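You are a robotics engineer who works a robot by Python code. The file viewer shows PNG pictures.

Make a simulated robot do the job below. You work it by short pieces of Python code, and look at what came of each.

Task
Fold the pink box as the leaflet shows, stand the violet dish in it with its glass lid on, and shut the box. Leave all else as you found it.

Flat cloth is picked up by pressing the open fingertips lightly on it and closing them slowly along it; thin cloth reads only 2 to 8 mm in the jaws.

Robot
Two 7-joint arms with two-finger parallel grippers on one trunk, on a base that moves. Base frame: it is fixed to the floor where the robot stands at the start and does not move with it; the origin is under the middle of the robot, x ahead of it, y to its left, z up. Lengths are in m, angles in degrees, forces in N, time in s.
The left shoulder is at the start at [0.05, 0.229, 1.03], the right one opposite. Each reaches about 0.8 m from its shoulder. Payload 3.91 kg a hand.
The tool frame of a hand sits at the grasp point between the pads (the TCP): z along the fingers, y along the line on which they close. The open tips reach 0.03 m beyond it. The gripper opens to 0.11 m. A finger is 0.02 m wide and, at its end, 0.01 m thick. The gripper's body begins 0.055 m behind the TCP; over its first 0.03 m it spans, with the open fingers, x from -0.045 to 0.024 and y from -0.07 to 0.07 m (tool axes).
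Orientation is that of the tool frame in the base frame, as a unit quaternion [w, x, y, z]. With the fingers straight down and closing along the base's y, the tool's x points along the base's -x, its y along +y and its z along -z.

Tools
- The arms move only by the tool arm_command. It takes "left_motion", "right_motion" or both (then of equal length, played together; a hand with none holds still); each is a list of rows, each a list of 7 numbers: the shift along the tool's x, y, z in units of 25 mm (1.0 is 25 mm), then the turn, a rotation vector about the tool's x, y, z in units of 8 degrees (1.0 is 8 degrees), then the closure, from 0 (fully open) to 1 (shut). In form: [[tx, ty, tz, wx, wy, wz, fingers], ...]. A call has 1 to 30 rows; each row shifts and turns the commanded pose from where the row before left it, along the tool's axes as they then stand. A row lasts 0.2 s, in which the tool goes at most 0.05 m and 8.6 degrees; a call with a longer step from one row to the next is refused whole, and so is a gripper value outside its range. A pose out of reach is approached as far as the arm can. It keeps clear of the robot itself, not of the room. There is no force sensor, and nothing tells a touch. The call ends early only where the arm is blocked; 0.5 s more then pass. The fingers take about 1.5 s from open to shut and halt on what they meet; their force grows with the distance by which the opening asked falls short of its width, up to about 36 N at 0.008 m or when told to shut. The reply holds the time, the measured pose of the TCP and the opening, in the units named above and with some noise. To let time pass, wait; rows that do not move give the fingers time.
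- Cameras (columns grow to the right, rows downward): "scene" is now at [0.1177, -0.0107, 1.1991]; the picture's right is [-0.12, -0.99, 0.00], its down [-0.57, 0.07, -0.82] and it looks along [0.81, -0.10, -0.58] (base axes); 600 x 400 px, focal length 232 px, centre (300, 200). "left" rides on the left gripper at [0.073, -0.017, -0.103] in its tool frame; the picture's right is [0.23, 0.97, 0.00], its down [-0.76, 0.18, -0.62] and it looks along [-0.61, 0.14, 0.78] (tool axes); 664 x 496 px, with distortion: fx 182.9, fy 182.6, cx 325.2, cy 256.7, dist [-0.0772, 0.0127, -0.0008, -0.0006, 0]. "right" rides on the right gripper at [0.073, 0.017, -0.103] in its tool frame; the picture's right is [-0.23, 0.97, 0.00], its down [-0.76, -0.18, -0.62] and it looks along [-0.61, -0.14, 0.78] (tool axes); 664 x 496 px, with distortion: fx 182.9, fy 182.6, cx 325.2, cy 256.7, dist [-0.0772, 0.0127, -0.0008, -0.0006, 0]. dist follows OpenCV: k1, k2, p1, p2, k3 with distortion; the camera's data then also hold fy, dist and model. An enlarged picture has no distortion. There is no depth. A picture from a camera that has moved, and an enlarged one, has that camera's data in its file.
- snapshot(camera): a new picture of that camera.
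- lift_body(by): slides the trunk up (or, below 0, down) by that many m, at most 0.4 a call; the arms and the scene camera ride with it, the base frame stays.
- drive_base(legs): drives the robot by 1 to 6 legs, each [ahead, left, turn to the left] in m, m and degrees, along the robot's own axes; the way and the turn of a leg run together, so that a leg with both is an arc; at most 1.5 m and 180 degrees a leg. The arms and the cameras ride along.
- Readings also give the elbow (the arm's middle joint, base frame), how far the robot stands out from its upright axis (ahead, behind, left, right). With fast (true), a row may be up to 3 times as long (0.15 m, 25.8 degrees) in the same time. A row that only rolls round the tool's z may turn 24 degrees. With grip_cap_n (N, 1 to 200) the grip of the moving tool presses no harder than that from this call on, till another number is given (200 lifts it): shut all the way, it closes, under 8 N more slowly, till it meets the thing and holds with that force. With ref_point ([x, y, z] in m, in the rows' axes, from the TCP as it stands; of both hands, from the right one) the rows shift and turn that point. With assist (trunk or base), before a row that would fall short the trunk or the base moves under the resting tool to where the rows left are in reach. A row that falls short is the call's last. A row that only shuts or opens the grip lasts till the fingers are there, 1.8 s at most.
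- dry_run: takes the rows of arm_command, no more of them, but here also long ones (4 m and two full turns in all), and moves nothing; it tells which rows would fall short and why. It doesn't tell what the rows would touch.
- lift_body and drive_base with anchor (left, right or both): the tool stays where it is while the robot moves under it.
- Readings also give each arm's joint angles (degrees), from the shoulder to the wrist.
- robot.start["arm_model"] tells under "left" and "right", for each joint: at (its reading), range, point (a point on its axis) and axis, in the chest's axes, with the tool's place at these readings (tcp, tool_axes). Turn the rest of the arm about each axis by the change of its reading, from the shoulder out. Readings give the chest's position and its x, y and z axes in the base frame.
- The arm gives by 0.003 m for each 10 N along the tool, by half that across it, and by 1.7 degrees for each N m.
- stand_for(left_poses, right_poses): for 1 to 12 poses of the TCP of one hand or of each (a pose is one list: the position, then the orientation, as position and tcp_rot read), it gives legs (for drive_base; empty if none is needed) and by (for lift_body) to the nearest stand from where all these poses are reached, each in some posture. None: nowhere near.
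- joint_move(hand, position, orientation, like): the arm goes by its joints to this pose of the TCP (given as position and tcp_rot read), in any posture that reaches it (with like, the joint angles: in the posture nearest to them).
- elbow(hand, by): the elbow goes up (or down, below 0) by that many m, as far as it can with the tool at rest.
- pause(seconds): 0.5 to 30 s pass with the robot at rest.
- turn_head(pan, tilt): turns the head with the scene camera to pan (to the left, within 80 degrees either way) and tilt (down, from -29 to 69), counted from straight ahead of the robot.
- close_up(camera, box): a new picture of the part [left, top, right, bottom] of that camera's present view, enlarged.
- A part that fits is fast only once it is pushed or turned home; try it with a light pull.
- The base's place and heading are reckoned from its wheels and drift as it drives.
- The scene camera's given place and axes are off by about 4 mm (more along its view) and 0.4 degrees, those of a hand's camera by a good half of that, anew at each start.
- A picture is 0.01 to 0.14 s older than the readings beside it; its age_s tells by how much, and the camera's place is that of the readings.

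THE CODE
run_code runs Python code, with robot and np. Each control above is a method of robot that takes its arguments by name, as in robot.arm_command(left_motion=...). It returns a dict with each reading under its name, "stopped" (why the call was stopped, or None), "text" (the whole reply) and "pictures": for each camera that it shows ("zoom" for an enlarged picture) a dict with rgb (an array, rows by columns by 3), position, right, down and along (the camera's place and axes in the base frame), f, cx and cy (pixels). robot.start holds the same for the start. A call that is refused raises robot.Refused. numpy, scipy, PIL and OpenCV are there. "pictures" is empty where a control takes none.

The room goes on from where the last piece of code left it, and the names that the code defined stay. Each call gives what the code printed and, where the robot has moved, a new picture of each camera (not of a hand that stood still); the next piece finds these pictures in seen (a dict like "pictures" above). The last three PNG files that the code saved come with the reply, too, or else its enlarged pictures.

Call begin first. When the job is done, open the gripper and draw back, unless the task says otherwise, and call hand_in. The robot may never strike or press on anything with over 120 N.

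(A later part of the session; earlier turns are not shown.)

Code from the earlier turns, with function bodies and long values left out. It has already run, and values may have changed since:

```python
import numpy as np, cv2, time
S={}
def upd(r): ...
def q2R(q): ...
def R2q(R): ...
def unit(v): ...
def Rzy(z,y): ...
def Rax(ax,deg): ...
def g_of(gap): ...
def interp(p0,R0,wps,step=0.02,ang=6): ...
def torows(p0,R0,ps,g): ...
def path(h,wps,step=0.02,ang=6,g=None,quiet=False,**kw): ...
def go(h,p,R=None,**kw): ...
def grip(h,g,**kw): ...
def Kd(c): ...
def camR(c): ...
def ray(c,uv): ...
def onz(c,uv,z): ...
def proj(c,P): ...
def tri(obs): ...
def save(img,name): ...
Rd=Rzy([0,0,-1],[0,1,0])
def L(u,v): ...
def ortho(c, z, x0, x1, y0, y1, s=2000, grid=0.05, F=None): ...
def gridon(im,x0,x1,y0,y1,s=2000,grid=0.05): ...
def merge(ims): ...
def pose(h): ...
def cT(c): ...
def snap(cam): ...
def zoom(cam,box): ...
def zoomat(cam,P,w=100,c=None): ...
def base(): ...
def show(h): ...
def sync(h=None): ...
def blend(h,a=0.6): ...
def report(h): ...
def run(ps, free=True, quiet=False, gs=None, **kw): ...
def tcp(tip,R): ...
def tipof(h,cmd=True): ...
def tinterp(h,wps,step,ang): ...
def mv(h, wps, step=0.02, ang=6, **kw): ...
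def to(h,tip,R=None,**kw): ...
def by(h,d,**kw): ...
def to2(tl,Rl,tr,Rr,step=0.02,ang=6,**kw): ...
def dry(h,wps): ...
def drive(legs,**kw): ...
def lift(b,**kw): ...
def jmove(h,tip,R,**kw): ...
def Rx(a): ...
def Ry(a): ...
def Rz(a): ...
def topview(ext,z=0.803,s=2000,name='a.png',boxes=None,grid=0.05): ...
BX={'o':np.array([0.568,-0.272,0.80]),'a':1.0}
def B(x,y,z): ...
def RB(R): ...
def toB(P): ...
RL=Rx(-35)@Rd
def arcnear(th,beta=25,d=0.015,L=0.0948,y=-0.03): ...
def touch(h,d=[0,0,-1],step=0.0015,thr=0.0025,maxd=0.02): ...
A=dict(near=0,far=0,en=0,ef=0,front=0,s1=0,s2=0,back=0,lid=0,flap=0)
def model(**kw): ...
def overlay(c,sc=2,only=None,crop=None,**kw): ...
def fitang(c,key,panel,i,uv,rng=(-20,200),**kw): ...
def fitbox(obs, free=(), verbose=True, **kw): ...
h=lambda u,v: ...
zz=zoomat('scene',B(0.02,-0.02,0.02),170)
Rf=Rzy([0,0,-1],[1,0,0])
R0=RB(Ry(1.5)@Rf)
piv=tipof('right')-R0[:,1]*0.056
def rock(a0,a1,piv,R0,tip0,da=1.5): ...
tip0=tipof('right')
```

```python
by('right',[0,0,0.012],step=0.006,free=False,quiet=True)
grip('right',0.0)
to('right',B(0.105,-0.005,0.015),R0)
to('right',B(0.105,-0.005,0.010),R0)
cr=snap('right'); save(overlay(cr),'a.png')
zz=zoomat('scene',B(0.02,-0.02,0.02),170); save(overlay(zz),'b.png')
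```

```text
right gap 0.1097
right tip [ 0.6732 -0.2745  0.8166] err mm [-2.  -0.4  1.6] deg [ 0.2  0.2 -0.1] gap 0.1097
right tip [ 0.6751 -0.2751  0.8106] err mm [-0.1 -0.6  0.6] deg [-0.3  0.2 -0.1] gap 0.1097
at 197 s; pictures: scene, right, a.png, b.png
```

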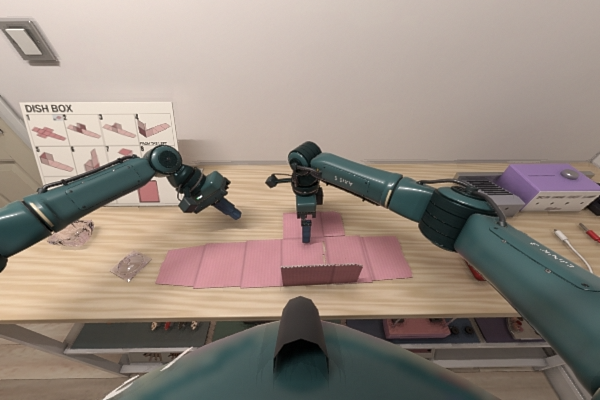

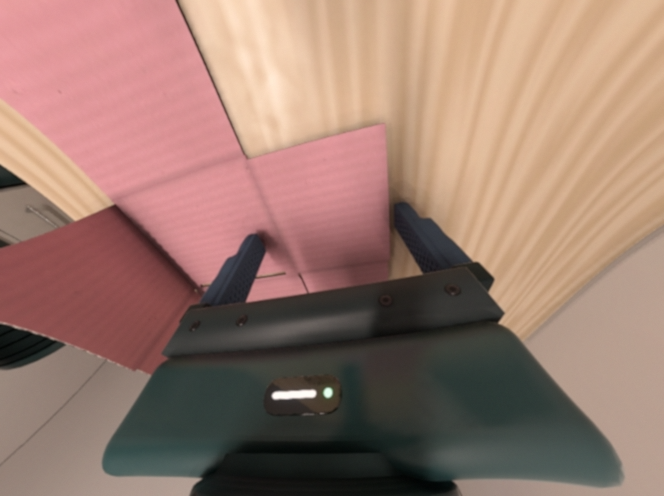

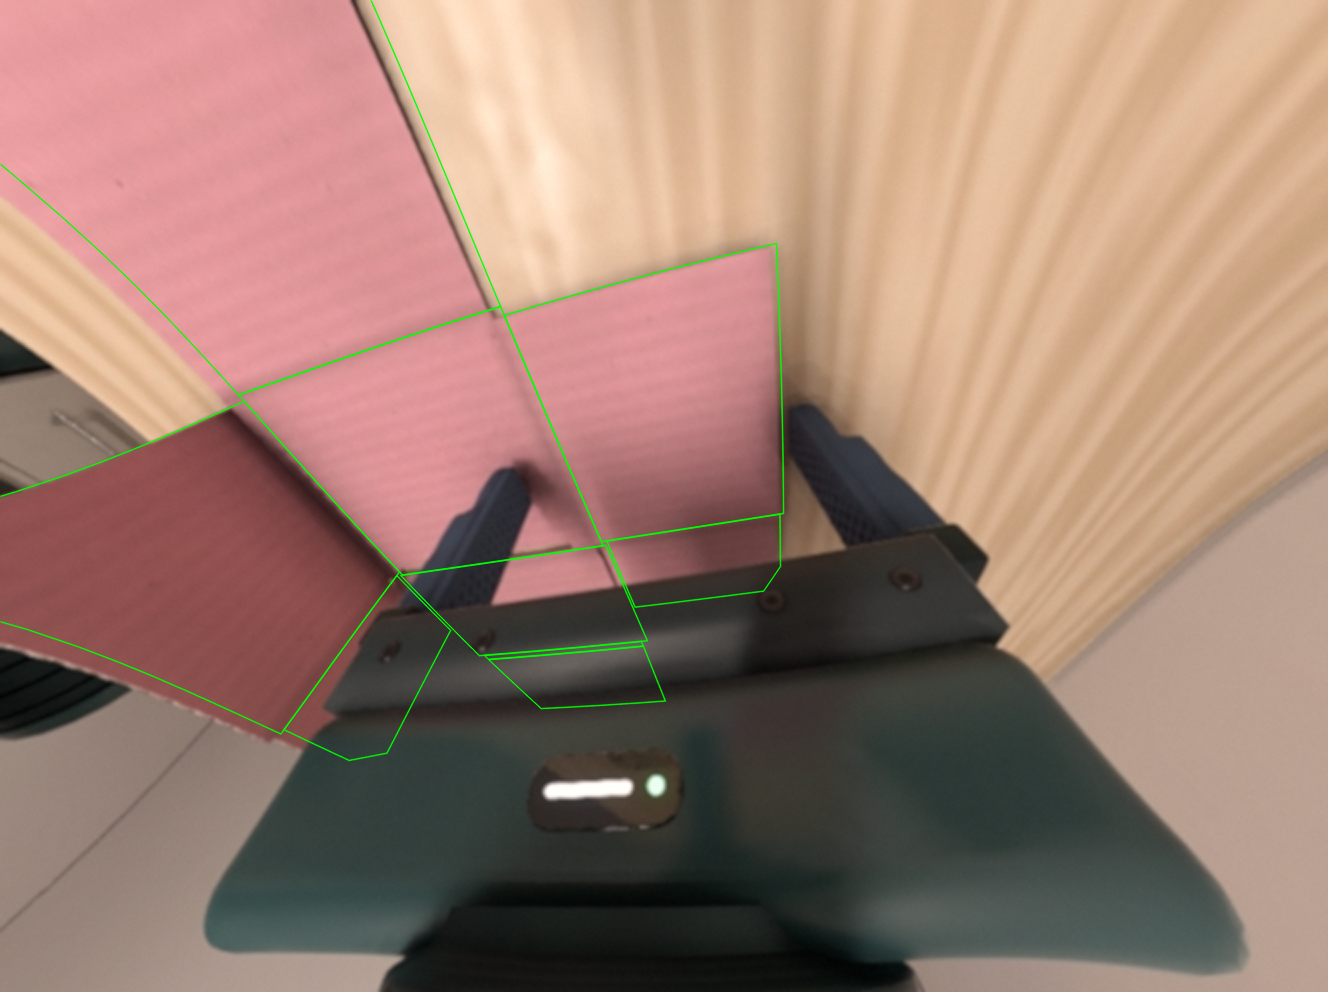

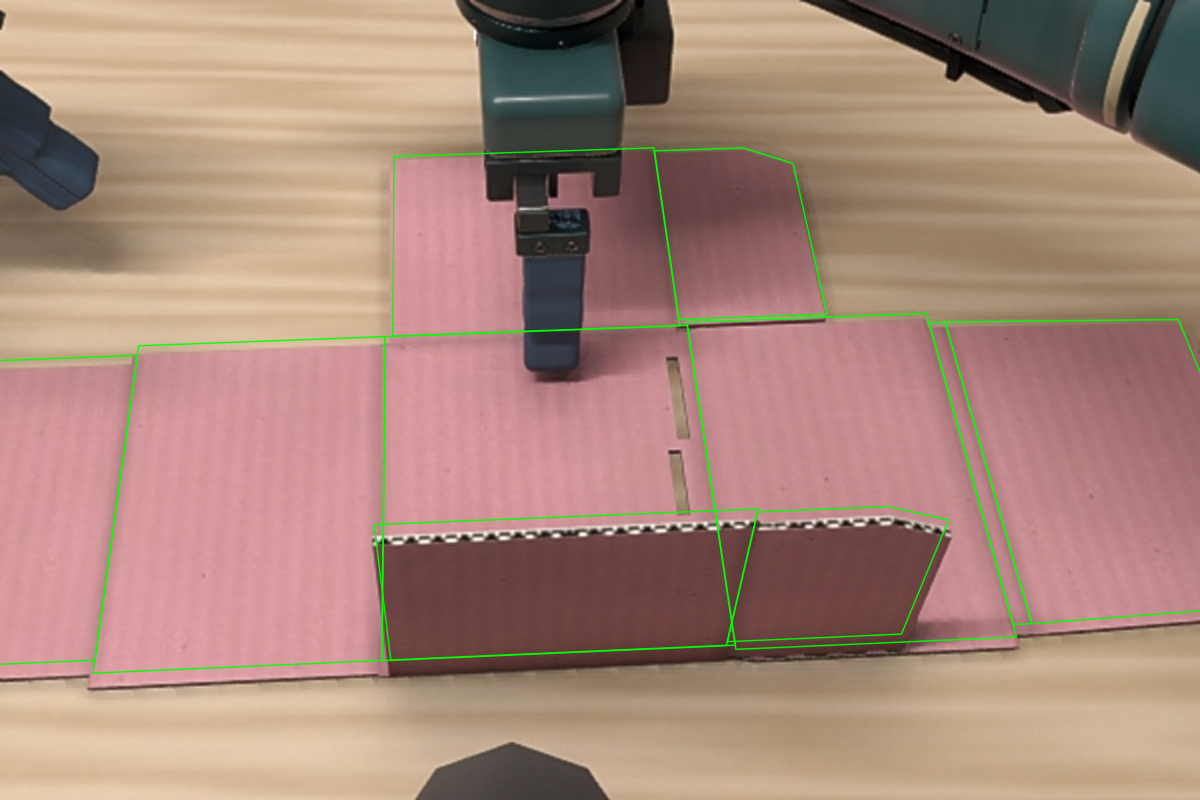

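```python
BX['o']=BX['o']+[-0.004,0,0]
R0=RB(Ry(0.5)@Rf)
to('right',B(0.1085,-0.005,0.006),R0,step=0.01)
to('right',B(0.1085,-0.005,-0.0025),R0,step=0.002,free=False)
def tips(h):
    p,R=pose(h); g=S[h+'_finger_gap']/2+0.002; print('tips',toB(p+0.03*R[:,2]-g*R[:,1]),toB(p+0.03*R[:,2]+g*R[:,1]))
tips('right')
grip('right',g_of(0.098),grip_cap_n=3)
tips('right')
z=zoomat('left',B(0.12,0,0.0),140)
```

```text
right tip [ 0.6749 -0.2754  0.8062] err mm [-0.1 -1.2  0.2] deg [ 0.  -0.3 -0. ] gap 0.1097
right tip [ 0.6769 -0.2743  0.8013] err mm [ 2.4 -0.   3.8] deg [-0.1  0.5  0.1] gap 0.1096
tips [ 0.0538 -0.0053  0.0023] [ 0.1674 -0.005   0.0003]
right gap 0.107
tips [ 0.0522 -0.0047  0.0026] [ 0.1631 -0.0043  0.    ]
at 205 s; pictures: scene, right, 181_zoom.png
```

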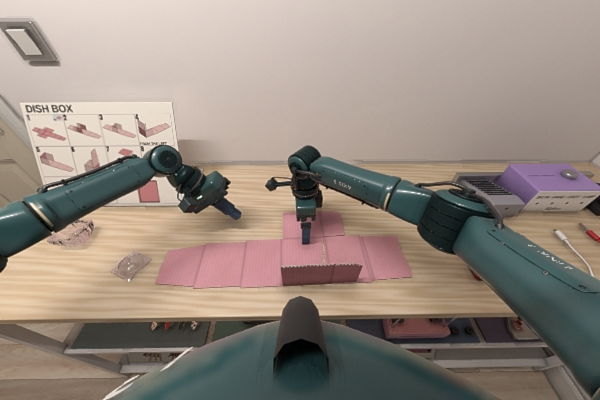

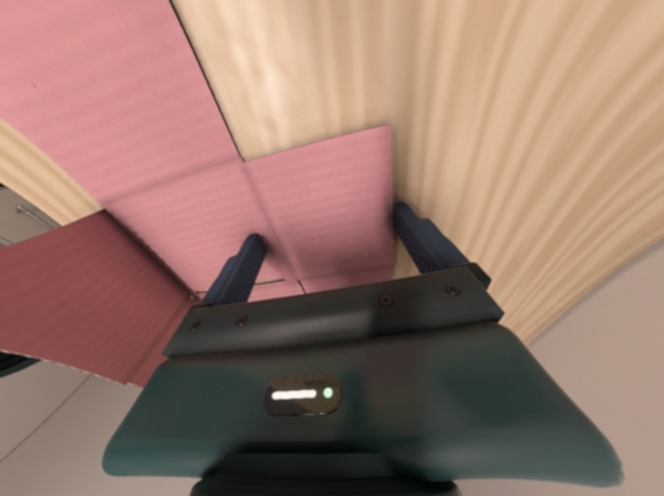

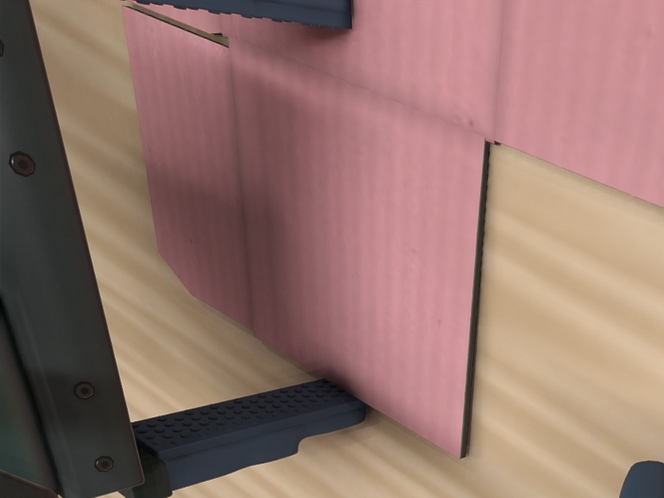

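```python
tip0=tipof('right'); piv=tip0-R0[:,1]*0.058+np.array([0,0,0.004])
mv('right',rock(0,10,piv,R0,tip0,1.25),free=False); tips('right')
z=zoomat('left',B(0.12,0,0.01),160)
```

```text
right tip [ 0.6724 -0.2729  0.8127] err mm [-1.7  1.1  5.2] deg [0.3 1.1 0.4] gap 0.0978
tips [ 0.0558 -0.004   0.0053] [ 0.1565 -0.0033  0.0202]
at 208 s; pictures: scene, right, 185_zoom.png
```

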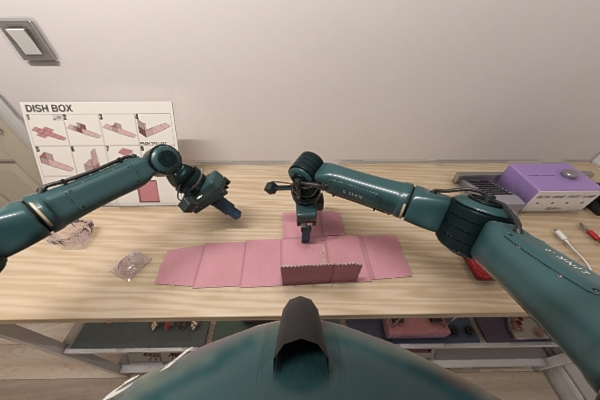

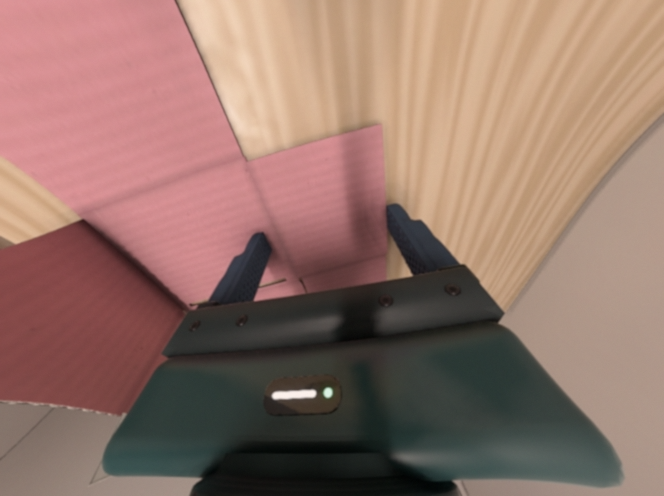

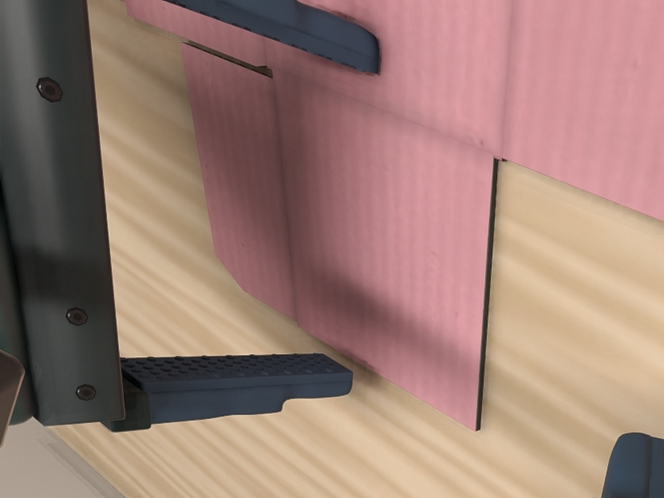

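```python
by('right',[0,0,0.02],step=0.006,free=False,quiet=True); sync('right')
to('right',[0.67,-0.33,0.93],RB(Rf),quiet=True)
grip('right',1.0,grip_cap_n=200)
to('right',[0.62,-0.46,0.92],Rd,ang=8,quiet=True)
to('left',[0.60,-0.12,0.86],Rd,quiet=True)
drive([[-0.06,0,0.5]])
to2([0.605,-0.13,0.83],Rd,[0.615,-0.47,0.83],Rd,quiet=True)
to2([0.605,-0.13,0.809],Rd,[0.615,-0.47,0.809],Rd)
zz=topview((0.38,0.78,-0.56,0.14),s=1600);
```

```text
right gap 0.0002
base [ 0.0817 -0.2615  0.    ]
left tip [ 0.6054 -0.1308  0.8086] err mm [ 0.5 -0.8 -0.4] deg [0.  0.2 0.1] gap 0.0
right tip [ 0.6139 -0.4704  0.8091] err mm [-1.  -0.5  0.1] deg [ 0.1  0.1 -0.2] gap 0.0002
at 221 s; pictures: scene, right, left, a.png
```

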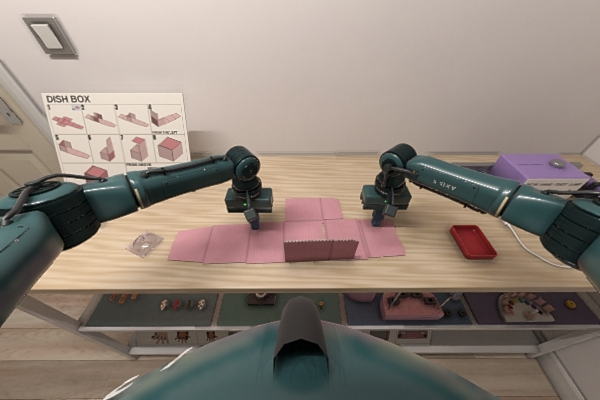

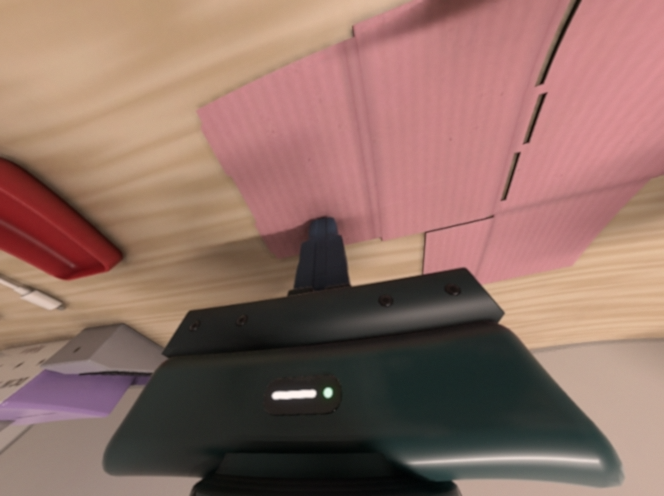

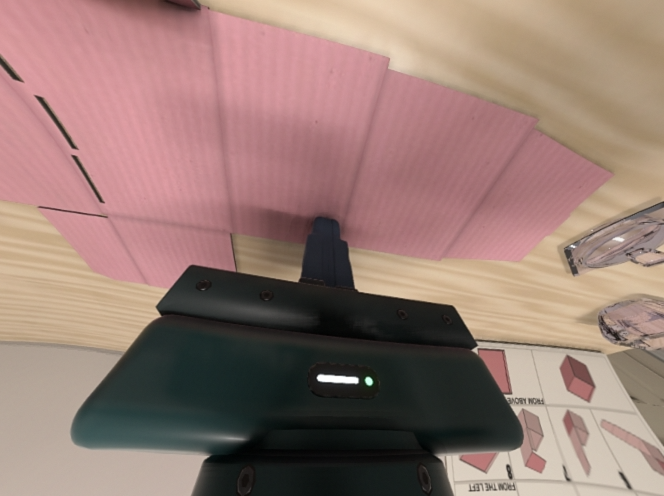

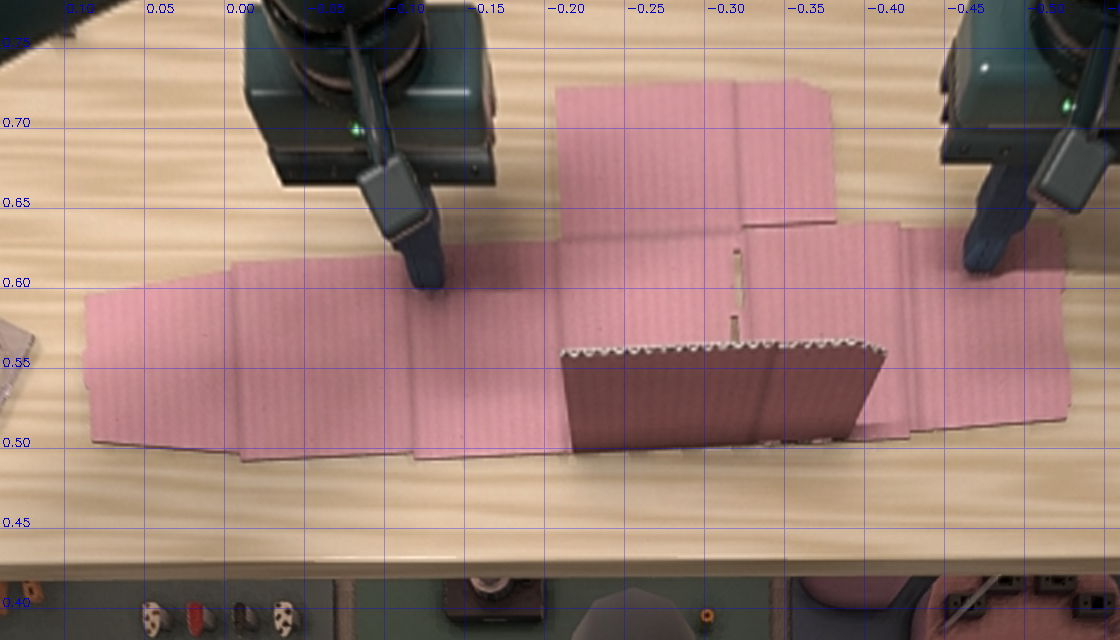

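```python
zt=0.8012
to2([0.605,-0.13,zt],Rd,[0.615,-0.47,zt],Rd,step=0.004,free=False)
to2([0.51,-0.13,zt],Rd,[0.505,-0.47,zt],Rd,step=0.005,free=False)
zz=topview((0.36,0.76,-0.56,0.14),s=1600);
```

```text
left tip [ 0.6054 -0.1307  0.8025] err mm [ 0.5 -0.8  1.3] deg [0.1 0.1 0.1] gap 0.0
right tip [ 0.6153 -0.4704  0.8031] err mm [ 0.3 -0.4  1.9] deg [0.  0.  0.2] gap 0.0002
left tip [ 0.51   -0.1293  0.8027] err mm [-0.2  0.7  1.5] deg [-0.  -0.2  0.2] gap 0.0
right tip [ 0.5064 -0.4699  0.8035] err mm [1.2 0.1 2.3] deg [-0.  -0.5  0.3] gap 0.0002
at 227 s; pictures: scene, right, left, a.png
```

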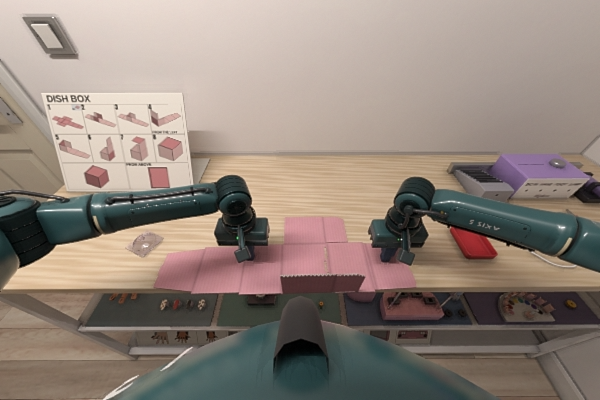

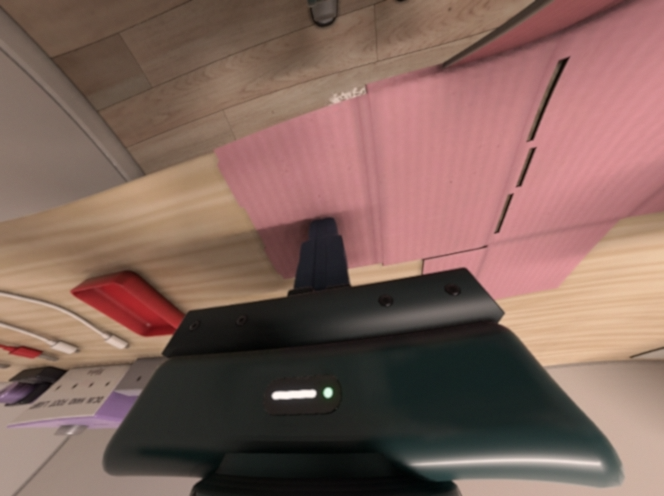

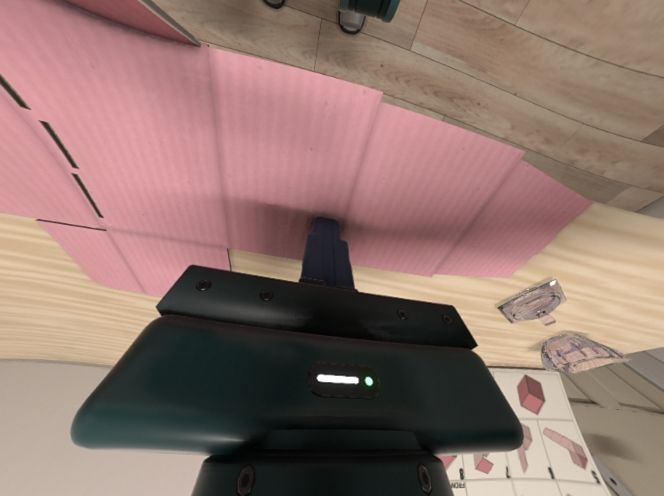

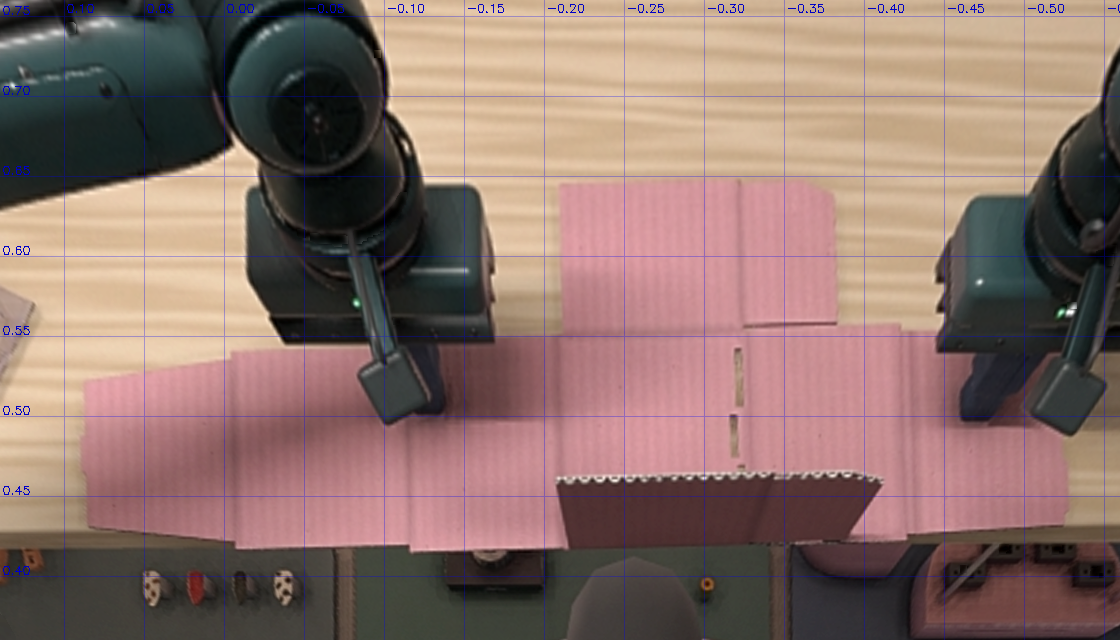

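```python
to2([0.486,-0.13,zt],Rd,[0.470,-0.47,zt],Rd,step=0.004,free=False)
to2([0.486,-0.13,0.82],Rd,[0.470,-0.47,0.82],Rd,step=0.006,quiet=True)
to2([0.49,-0.10,0.87],Rd,[0.55,-0.50,0.88],Rd,quiet=True)
drive([[-0.03,0,0]])
zz=zoomat('scene',[0.49,-0.29,0.81],200)
save(cv2.resize(zz['rgb'],None,fx=2,fy=2,interpolation=cv2.INTER_CUBIC),'a.png')
```

```text
left tip [ 0.4878 -0.1289  0.8029] err mm [1.7 1.  1.7] deg [ 0.1 -0.2  0.2] gap 0.0
right tip [ 0.4698 -0.47    0.8033] err mm [-0.4  0.   2.1] deg [-0.  -0.5  0.3] gap 0.0002
base [ 0.0531 -0.2533  0.2   ]
at 233 s; pictures: scene, right, left, a.png
```

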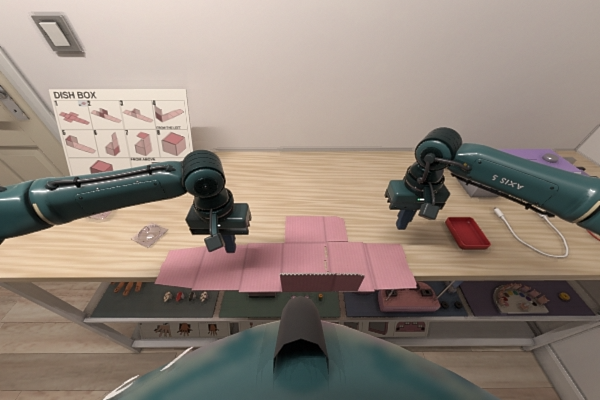

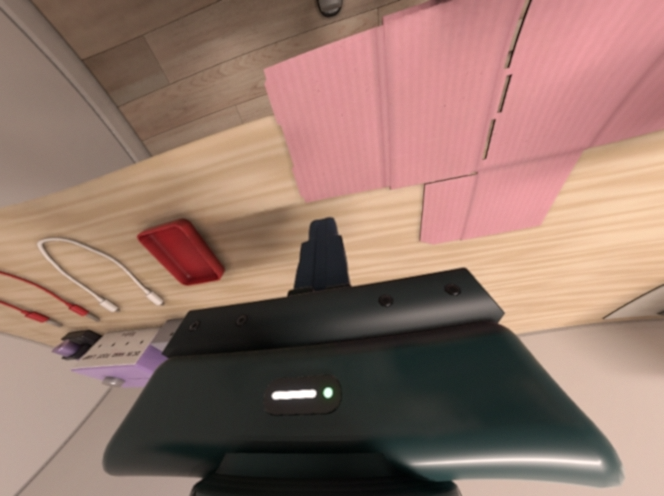

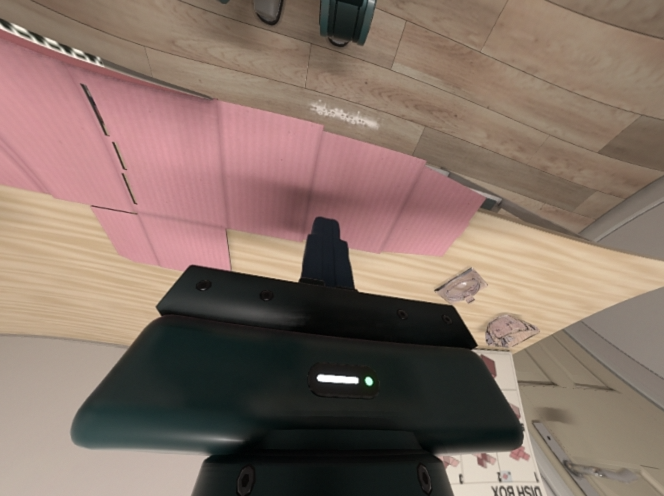

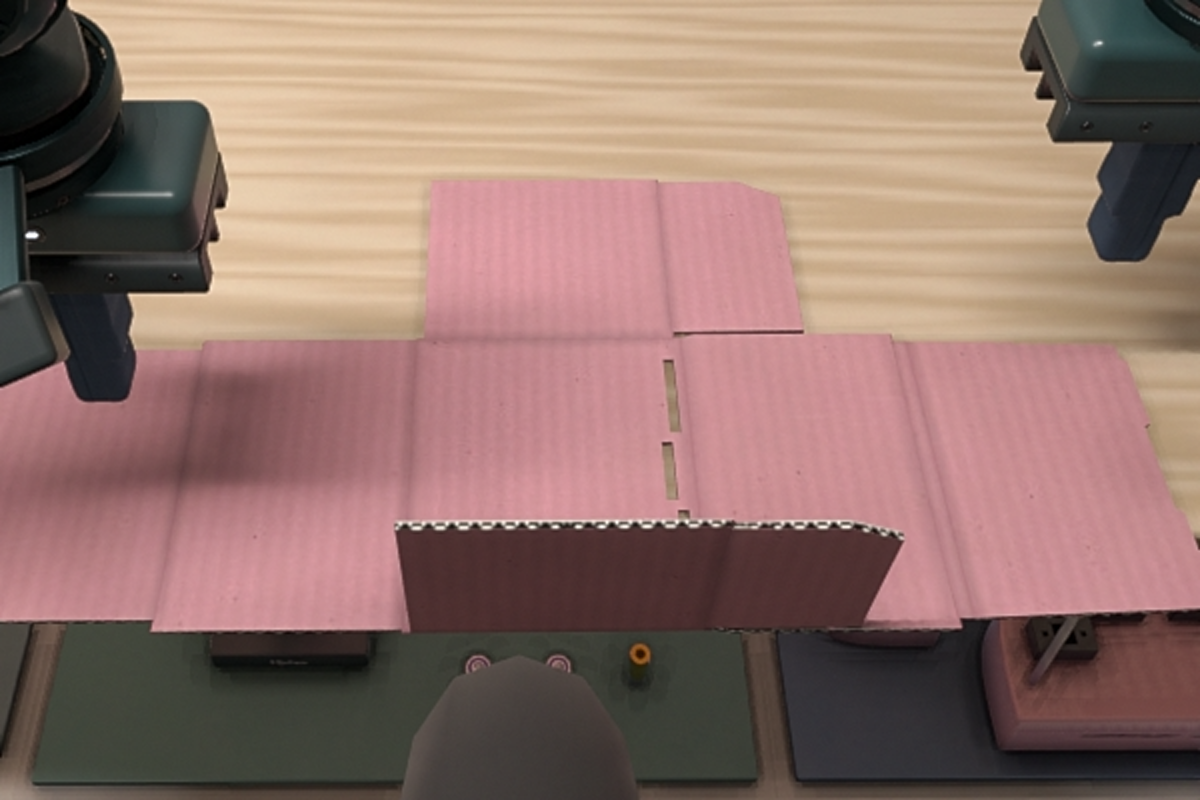

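```python
BX['o']=np.array([0.465,-0.27,0.8]); BX['a']=0
fitbox([(zz,'back',1,h(152,630)),(zz,'back',2,h(203,342)),(zz,'front',1,h(961,628)),(zz,'front',2,h(891,335)),(zz,'near',1,h(396,526)),(zz,'en',3,h(904,537)),(zz,'far',1,h(432,182)),(zz,'ef',4,h(803,331))],free=('near','en'))
save(overlay(zz),'a.png')
RRf=Ry(20)@Rx(30)@Rd; print(RRf[:,2])
dry('left',[(B(-0.055,0.072,0.03),RB(RL)),(B(-0.055,0.072,-0.005),RB(RL)),(B(0.0,0.035,0.005),RB(RL))])
dry('right',[(B(0.19,-0.02,0.05),RB(RRf)),(B(0.18,-0.02,0.006),RB(RRf)),(B(0.15,-0.02,0.006),RB(RRf)),(B(0.05,-0.02,0.08),RB(RRf))])
```

```text
box [ 0.4608 -0.2704  0.8   ] 0.56 {'near': 85.9, 'en': -0.3} res [0.3 0.6 0.2 0.3 0.5 0.2 0.4 0.6]
[-0.2962  0.5    -0.8138]
left every row is in reach
right right hand would fall short: row 1, 2 (row 1: the arm is stretched; short by 0.027 m and 4.0 degrees; another posture of the arm reaches the last pose; with assist the robot looks for a place from which the rows are in reach)
at 233 s; pictures: scene, a.png
```

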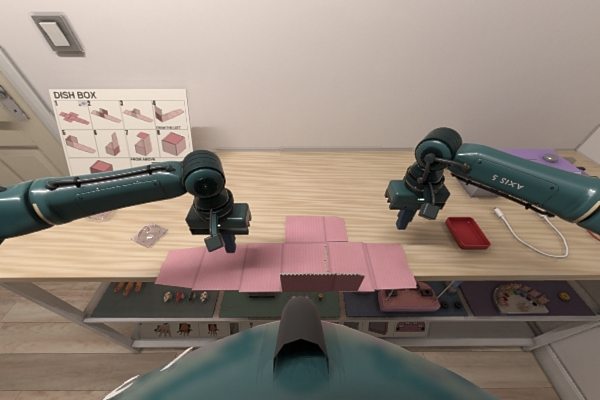

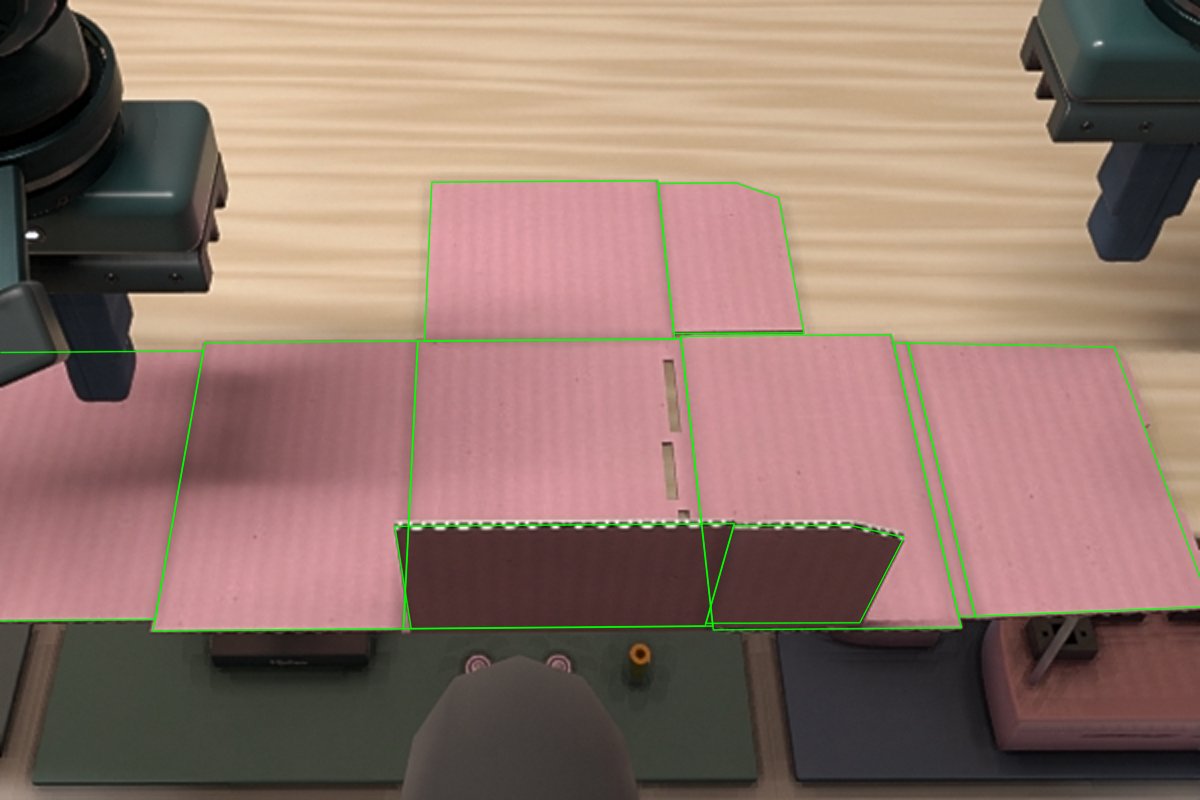

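```python
to2([0.45,-0.10,0.90],Rd,[0.55,-0.46,0.90],Rd,quiet=True)
drive([[0.04,0,0]]); lift(-0.055)
RRf=Ry(25)@Rx(30)@Rd
dry('left',[(B(-0.066,0.08,0.03),RB(RL)),(B(-0.066,0.08,-0.005),RB(RL)),(B(0.0,0.04,0.005),RB(RL))])
dry('right',[(B(0.18,-0.005,0.05),RB(RRf)),(B(0.178,-0.005,0.01),RB(RRf)),(B(0.15,-0.005,0.01),RB(RRf)),(B(0.04,-0.005,0.075),RB(RRf))])
```

```text
base [ 0.0961 -0.2578  0.3   ]
chest [0.1382, -0.235, 1.1187]
left every row is in reach
right every row is in reach
at 237 s; pictures: scene, right, left
```

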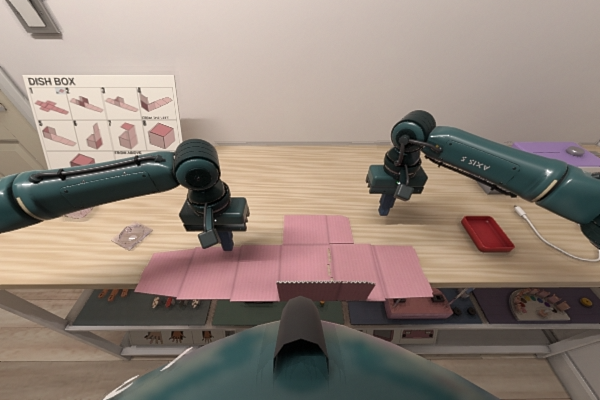

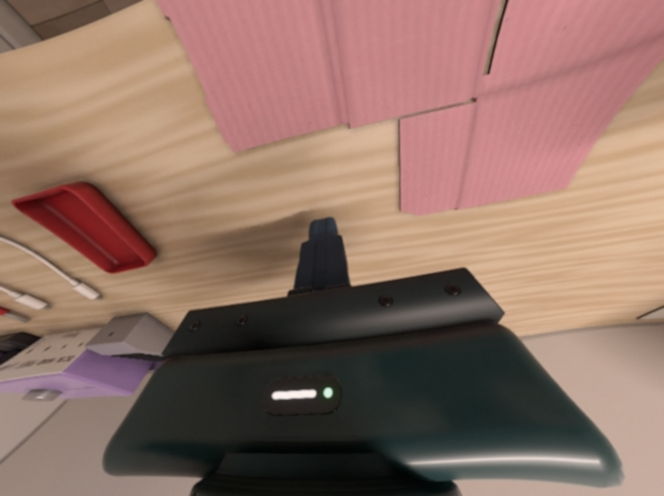

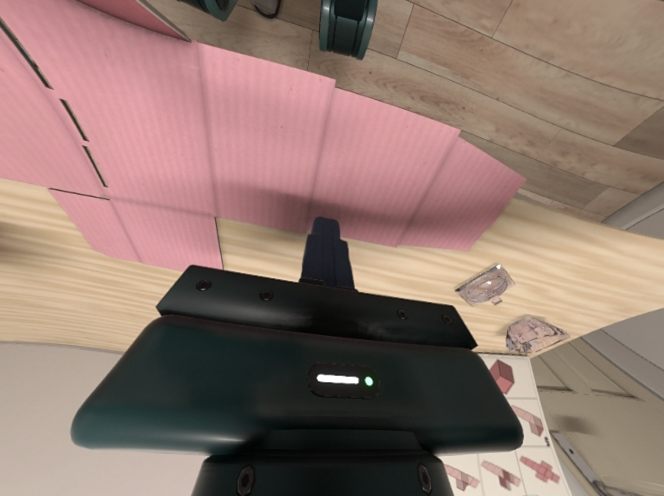

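```python
RLB=RB(RL); RF=RB(RRf)
to('right',B(0.182,-0.005,0.04),RF,quiet=True)
to('right',B(0.180,-0.005,0.012),RF,step=0.01)
to('left',B(-0.064,0.082,0.04),RLB,quiet=True)
to('left',B(-0.064,0.082,0.012),RLB,step=0.01)
to('left',B(-0.064,0.082,0.003),RLB,step=0.001,free=False)
z=zoomat('scene',B(0.04,0,0.02),200)
```

```text
right tip [ 0.6402 -0.2738  0.8134] err mm [-0.8 -0.2  1.4] deg [ 0.1 -0.1  0. ] gap 0.0002
left tip [ 0.395  -0.1887  0.8122] err mm [-1.   0.4  0.1] deg [-0.2  0.2  0.1] gap 0.0
left tip [ 0.3966 -0.1884  0.8044] err mm [0.6 0.8 1.3] deg [-0.2  0.2  0.2] gap 0.0
at 245 s; pictures: scene, right, left, 225_zoom.png
```

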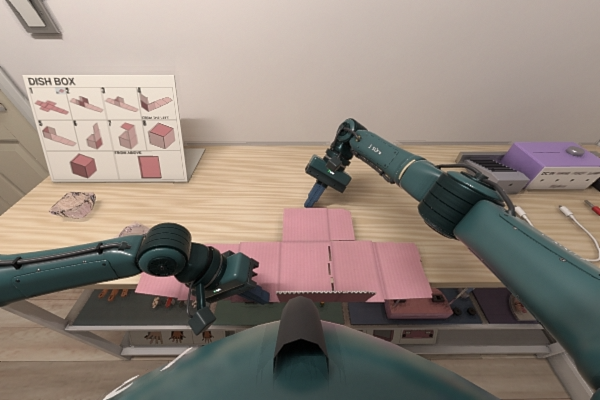

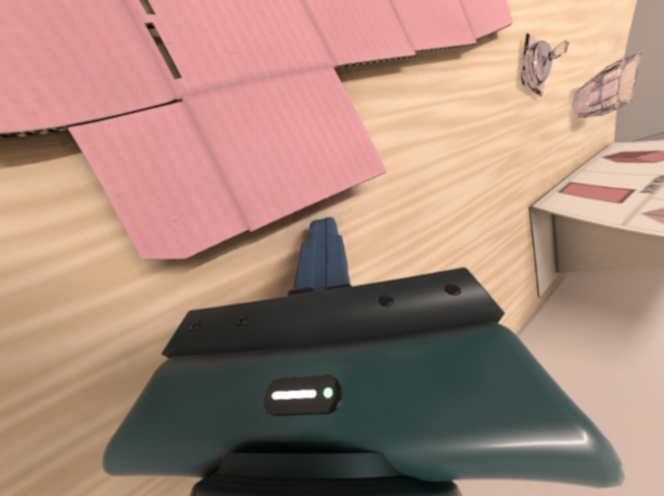

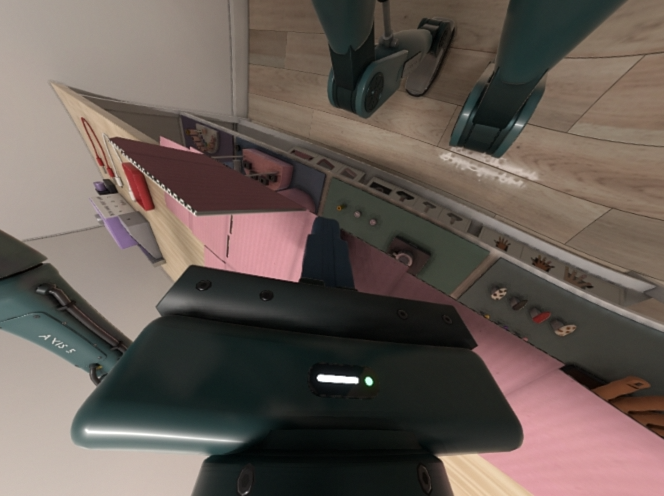

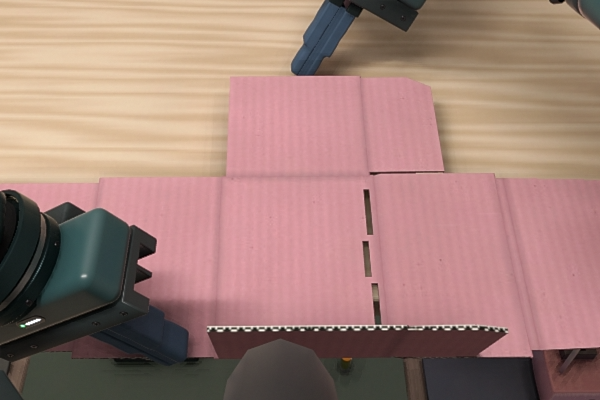

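```python
to('left',B(-0.064,0.082,0.0002),RLB,step=0.001,free=False)
cr=snap('right'); z=zoomat('scene',B(0.04,0,0.02),200)
save(z['rgb'],'a.png')
```

```text
left tip [ 0.396  -0.1893  0.7996] err mm [ 0.  -0.2 -0.7] deg [-0.2  0.2  0.1] gap 0.0
at 246 s; pictures: scene, a.png
```

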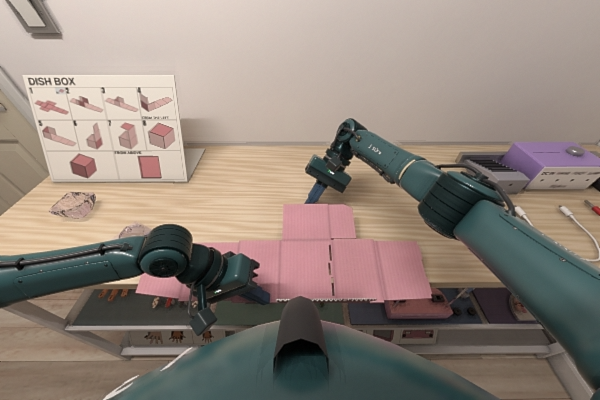

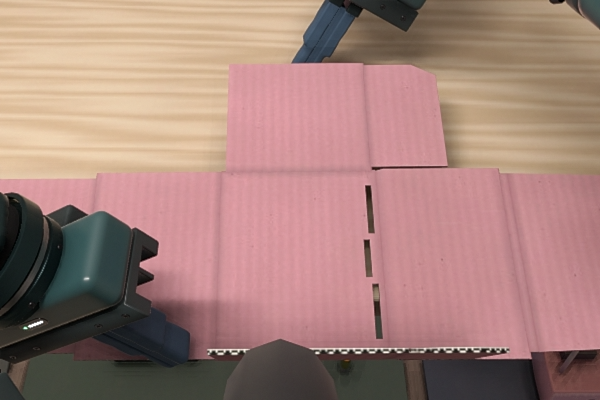

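```python
save(cr['rgb'],'a.png')
# far wall's back corner along the scene ray, for several heights
for zt_ in (0.82,0.83,0.84,0.85): 
    P=onz(z,(230,65),zt_); print(toB(P),proj(cr,P))
```

```text
[0.1833 0.0581 0.02  ] [[387.5698 200.0408]]
[0.1737 0.0572 0.03  ] [[390.7392 187.36  ]]
[0.1641 0.0563 0.04  ] [[394.3492 172.7328]]
[0.1545 0.0554 0.05  ] [[398.4882 155.7211]]
at 246 s; pictures: a.png
```

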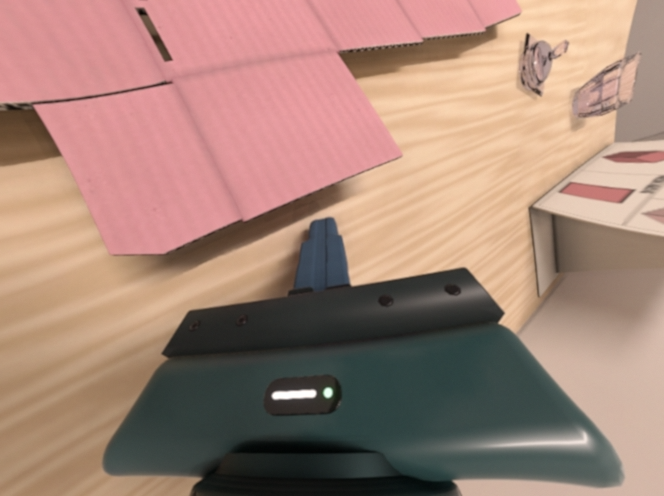

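```python
to('right',B(0.151,-0.005,0.012),RF,step=0.006,free=False)
to('left',B(-0.064,0.082,0.008),RLB,step=0.0015,free=False,quiet=True)
to('left',B(-0.064,0.085,0.035),RLB,step=0.01,quiet=True)
to('left',B(0.005,0.085,0.04),RLB,quiet=True)
to('left',B(0.012,0.038,0.032),RLB)
z=zoomat('scene',B(0.04,0,0.02),200)
```

```text
right tip [ 0.6121 -0.2745  0.8119] err mm [ 0.2 -0.6 -0.1] deg [ 0.   0.  -0.2] gap 0.0002
left tip [ 0.4711 -0.2326  0.8308] err mm [-1.5 -0.3 -1.2] deg [ 0.  -0.3  0.1] gap 0.0
at 252 s; pictures: scene, right, left, 238_zoom.png
```

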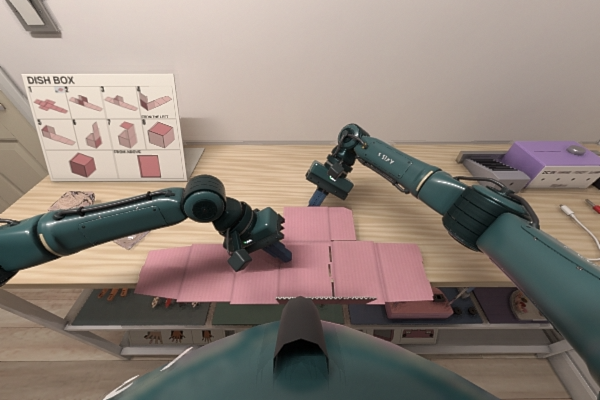

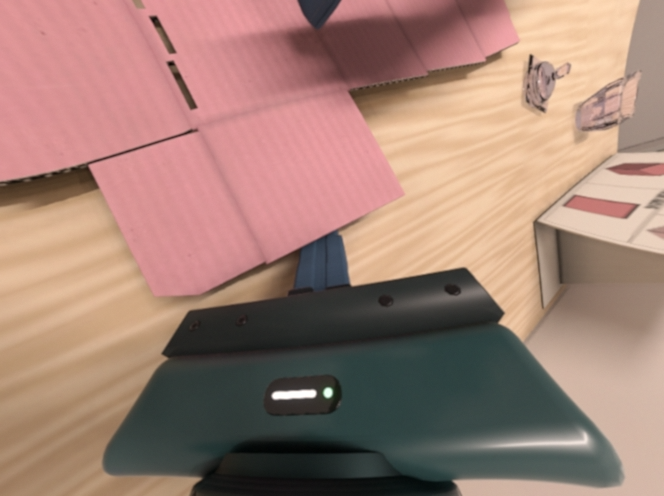

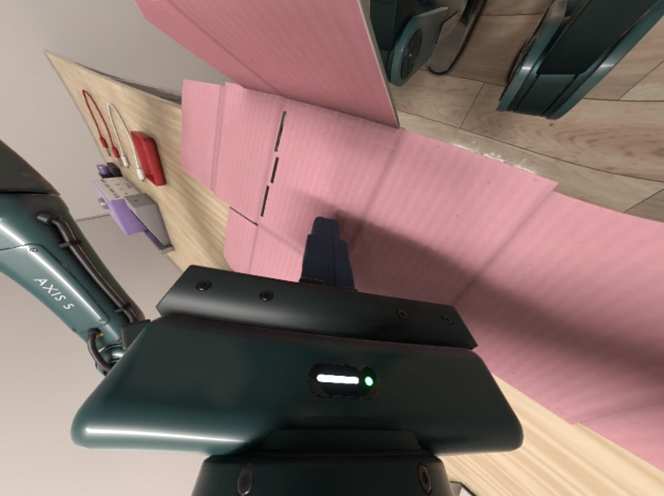

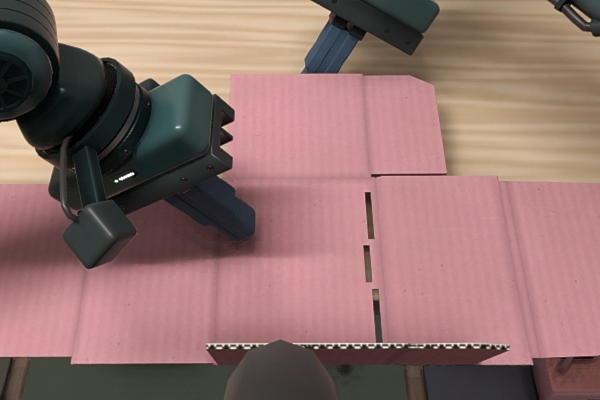

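```python
to('left',B(0.0,0.038,0.024),RLB,step=0.005,quiet=True)
to('left',B(0.002,0.038,0.0035),RLB,step=0.002,free=False)
zz=zoomat('scene',B(0.04,0,0.02),200); save(overlay(zz,far=22),'a.png')
```

```text
left tip [ 0.4625 -0.2322  0.8065] err mm [-0.   0.3  3. ] deg [-0.1 -0.2 -0.1] gap 0.0
at 255 s; pictures: scene, left, a.png
```

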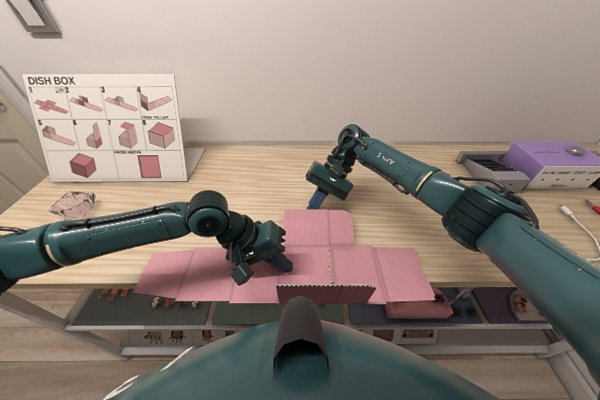

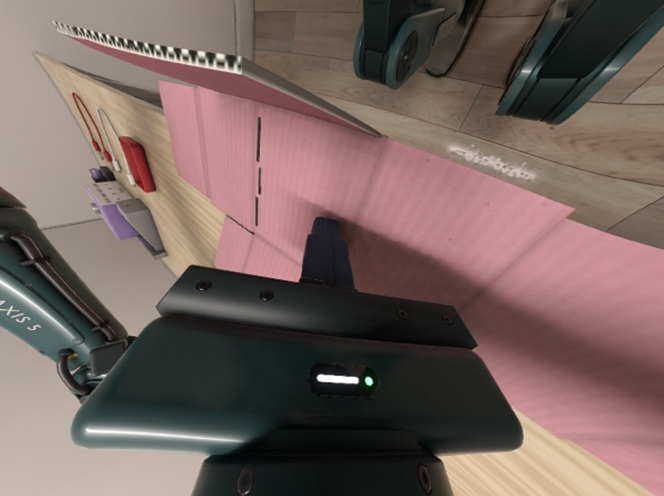

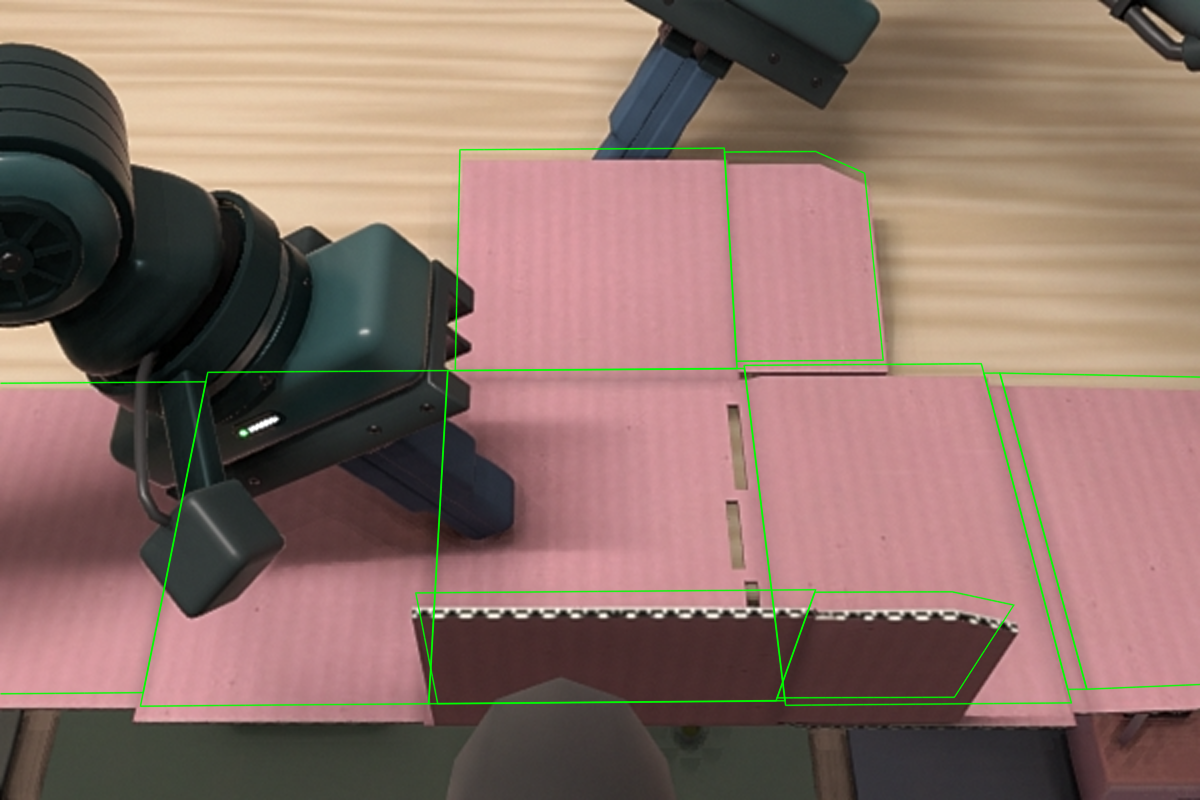

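```python
fitbox([(zz,'back',1,h(134,720)),(zz,'front',1,h(1075,724)),(zz,'front',2,h(985,378)),(zz,'near',1,h(413,612)),(zz,'far',1,h(459,161)),(zz,'ef',4,h(887,372))],free=('near','far'),far=18)
def arcfar(th,beta=25,d=0.018,L=0.0948,y=-0.005):
    t=np.radians(th); b=np.radians(beta)
    E=np.array([-0.066-L*np.cos(t),0.0015+L*np.sin(t)])
    P=E+d*np.array([np.sin(b),-np.cos(b)]) if th<90-beta else np.array([-0.066-(L-d)*np.cos(t),0.0015+(L-d)*np.sin(t)])
    P=P-0.0115*np.array([np.cos(b),np.sin(b)])
    return B(-P[0],y,P[1])
print(toB(tipof('right')),[toB(arcfar(t)) for t in (18,22,26)])
mv('right',[(arcfar(t),RF) for t in range(24,71,3)],free=False)
```

```text
box [ 0.455  -0.2702  0.8   ] 0.26 {'near': 85.8, 'far': 20.7} res [0.5 0.3 0.3 0.4 0.7 0.7]
[ 0.1569 -0.0044  0.012 ] [array([ 0.159 , -0.005 ,  0.0096]), array([ 0.1567, -0.005 ,  0.0158]), array([ 0.154 , -0.005 ,  0.0219])]
right tip [ 0.5617 -0.276   0.8669] err mm [ 2.8 -1.3 -1.5] deg [ 0.   0.  -0.2] gap 0.0002
at 259 s; pictures: scene, right
```

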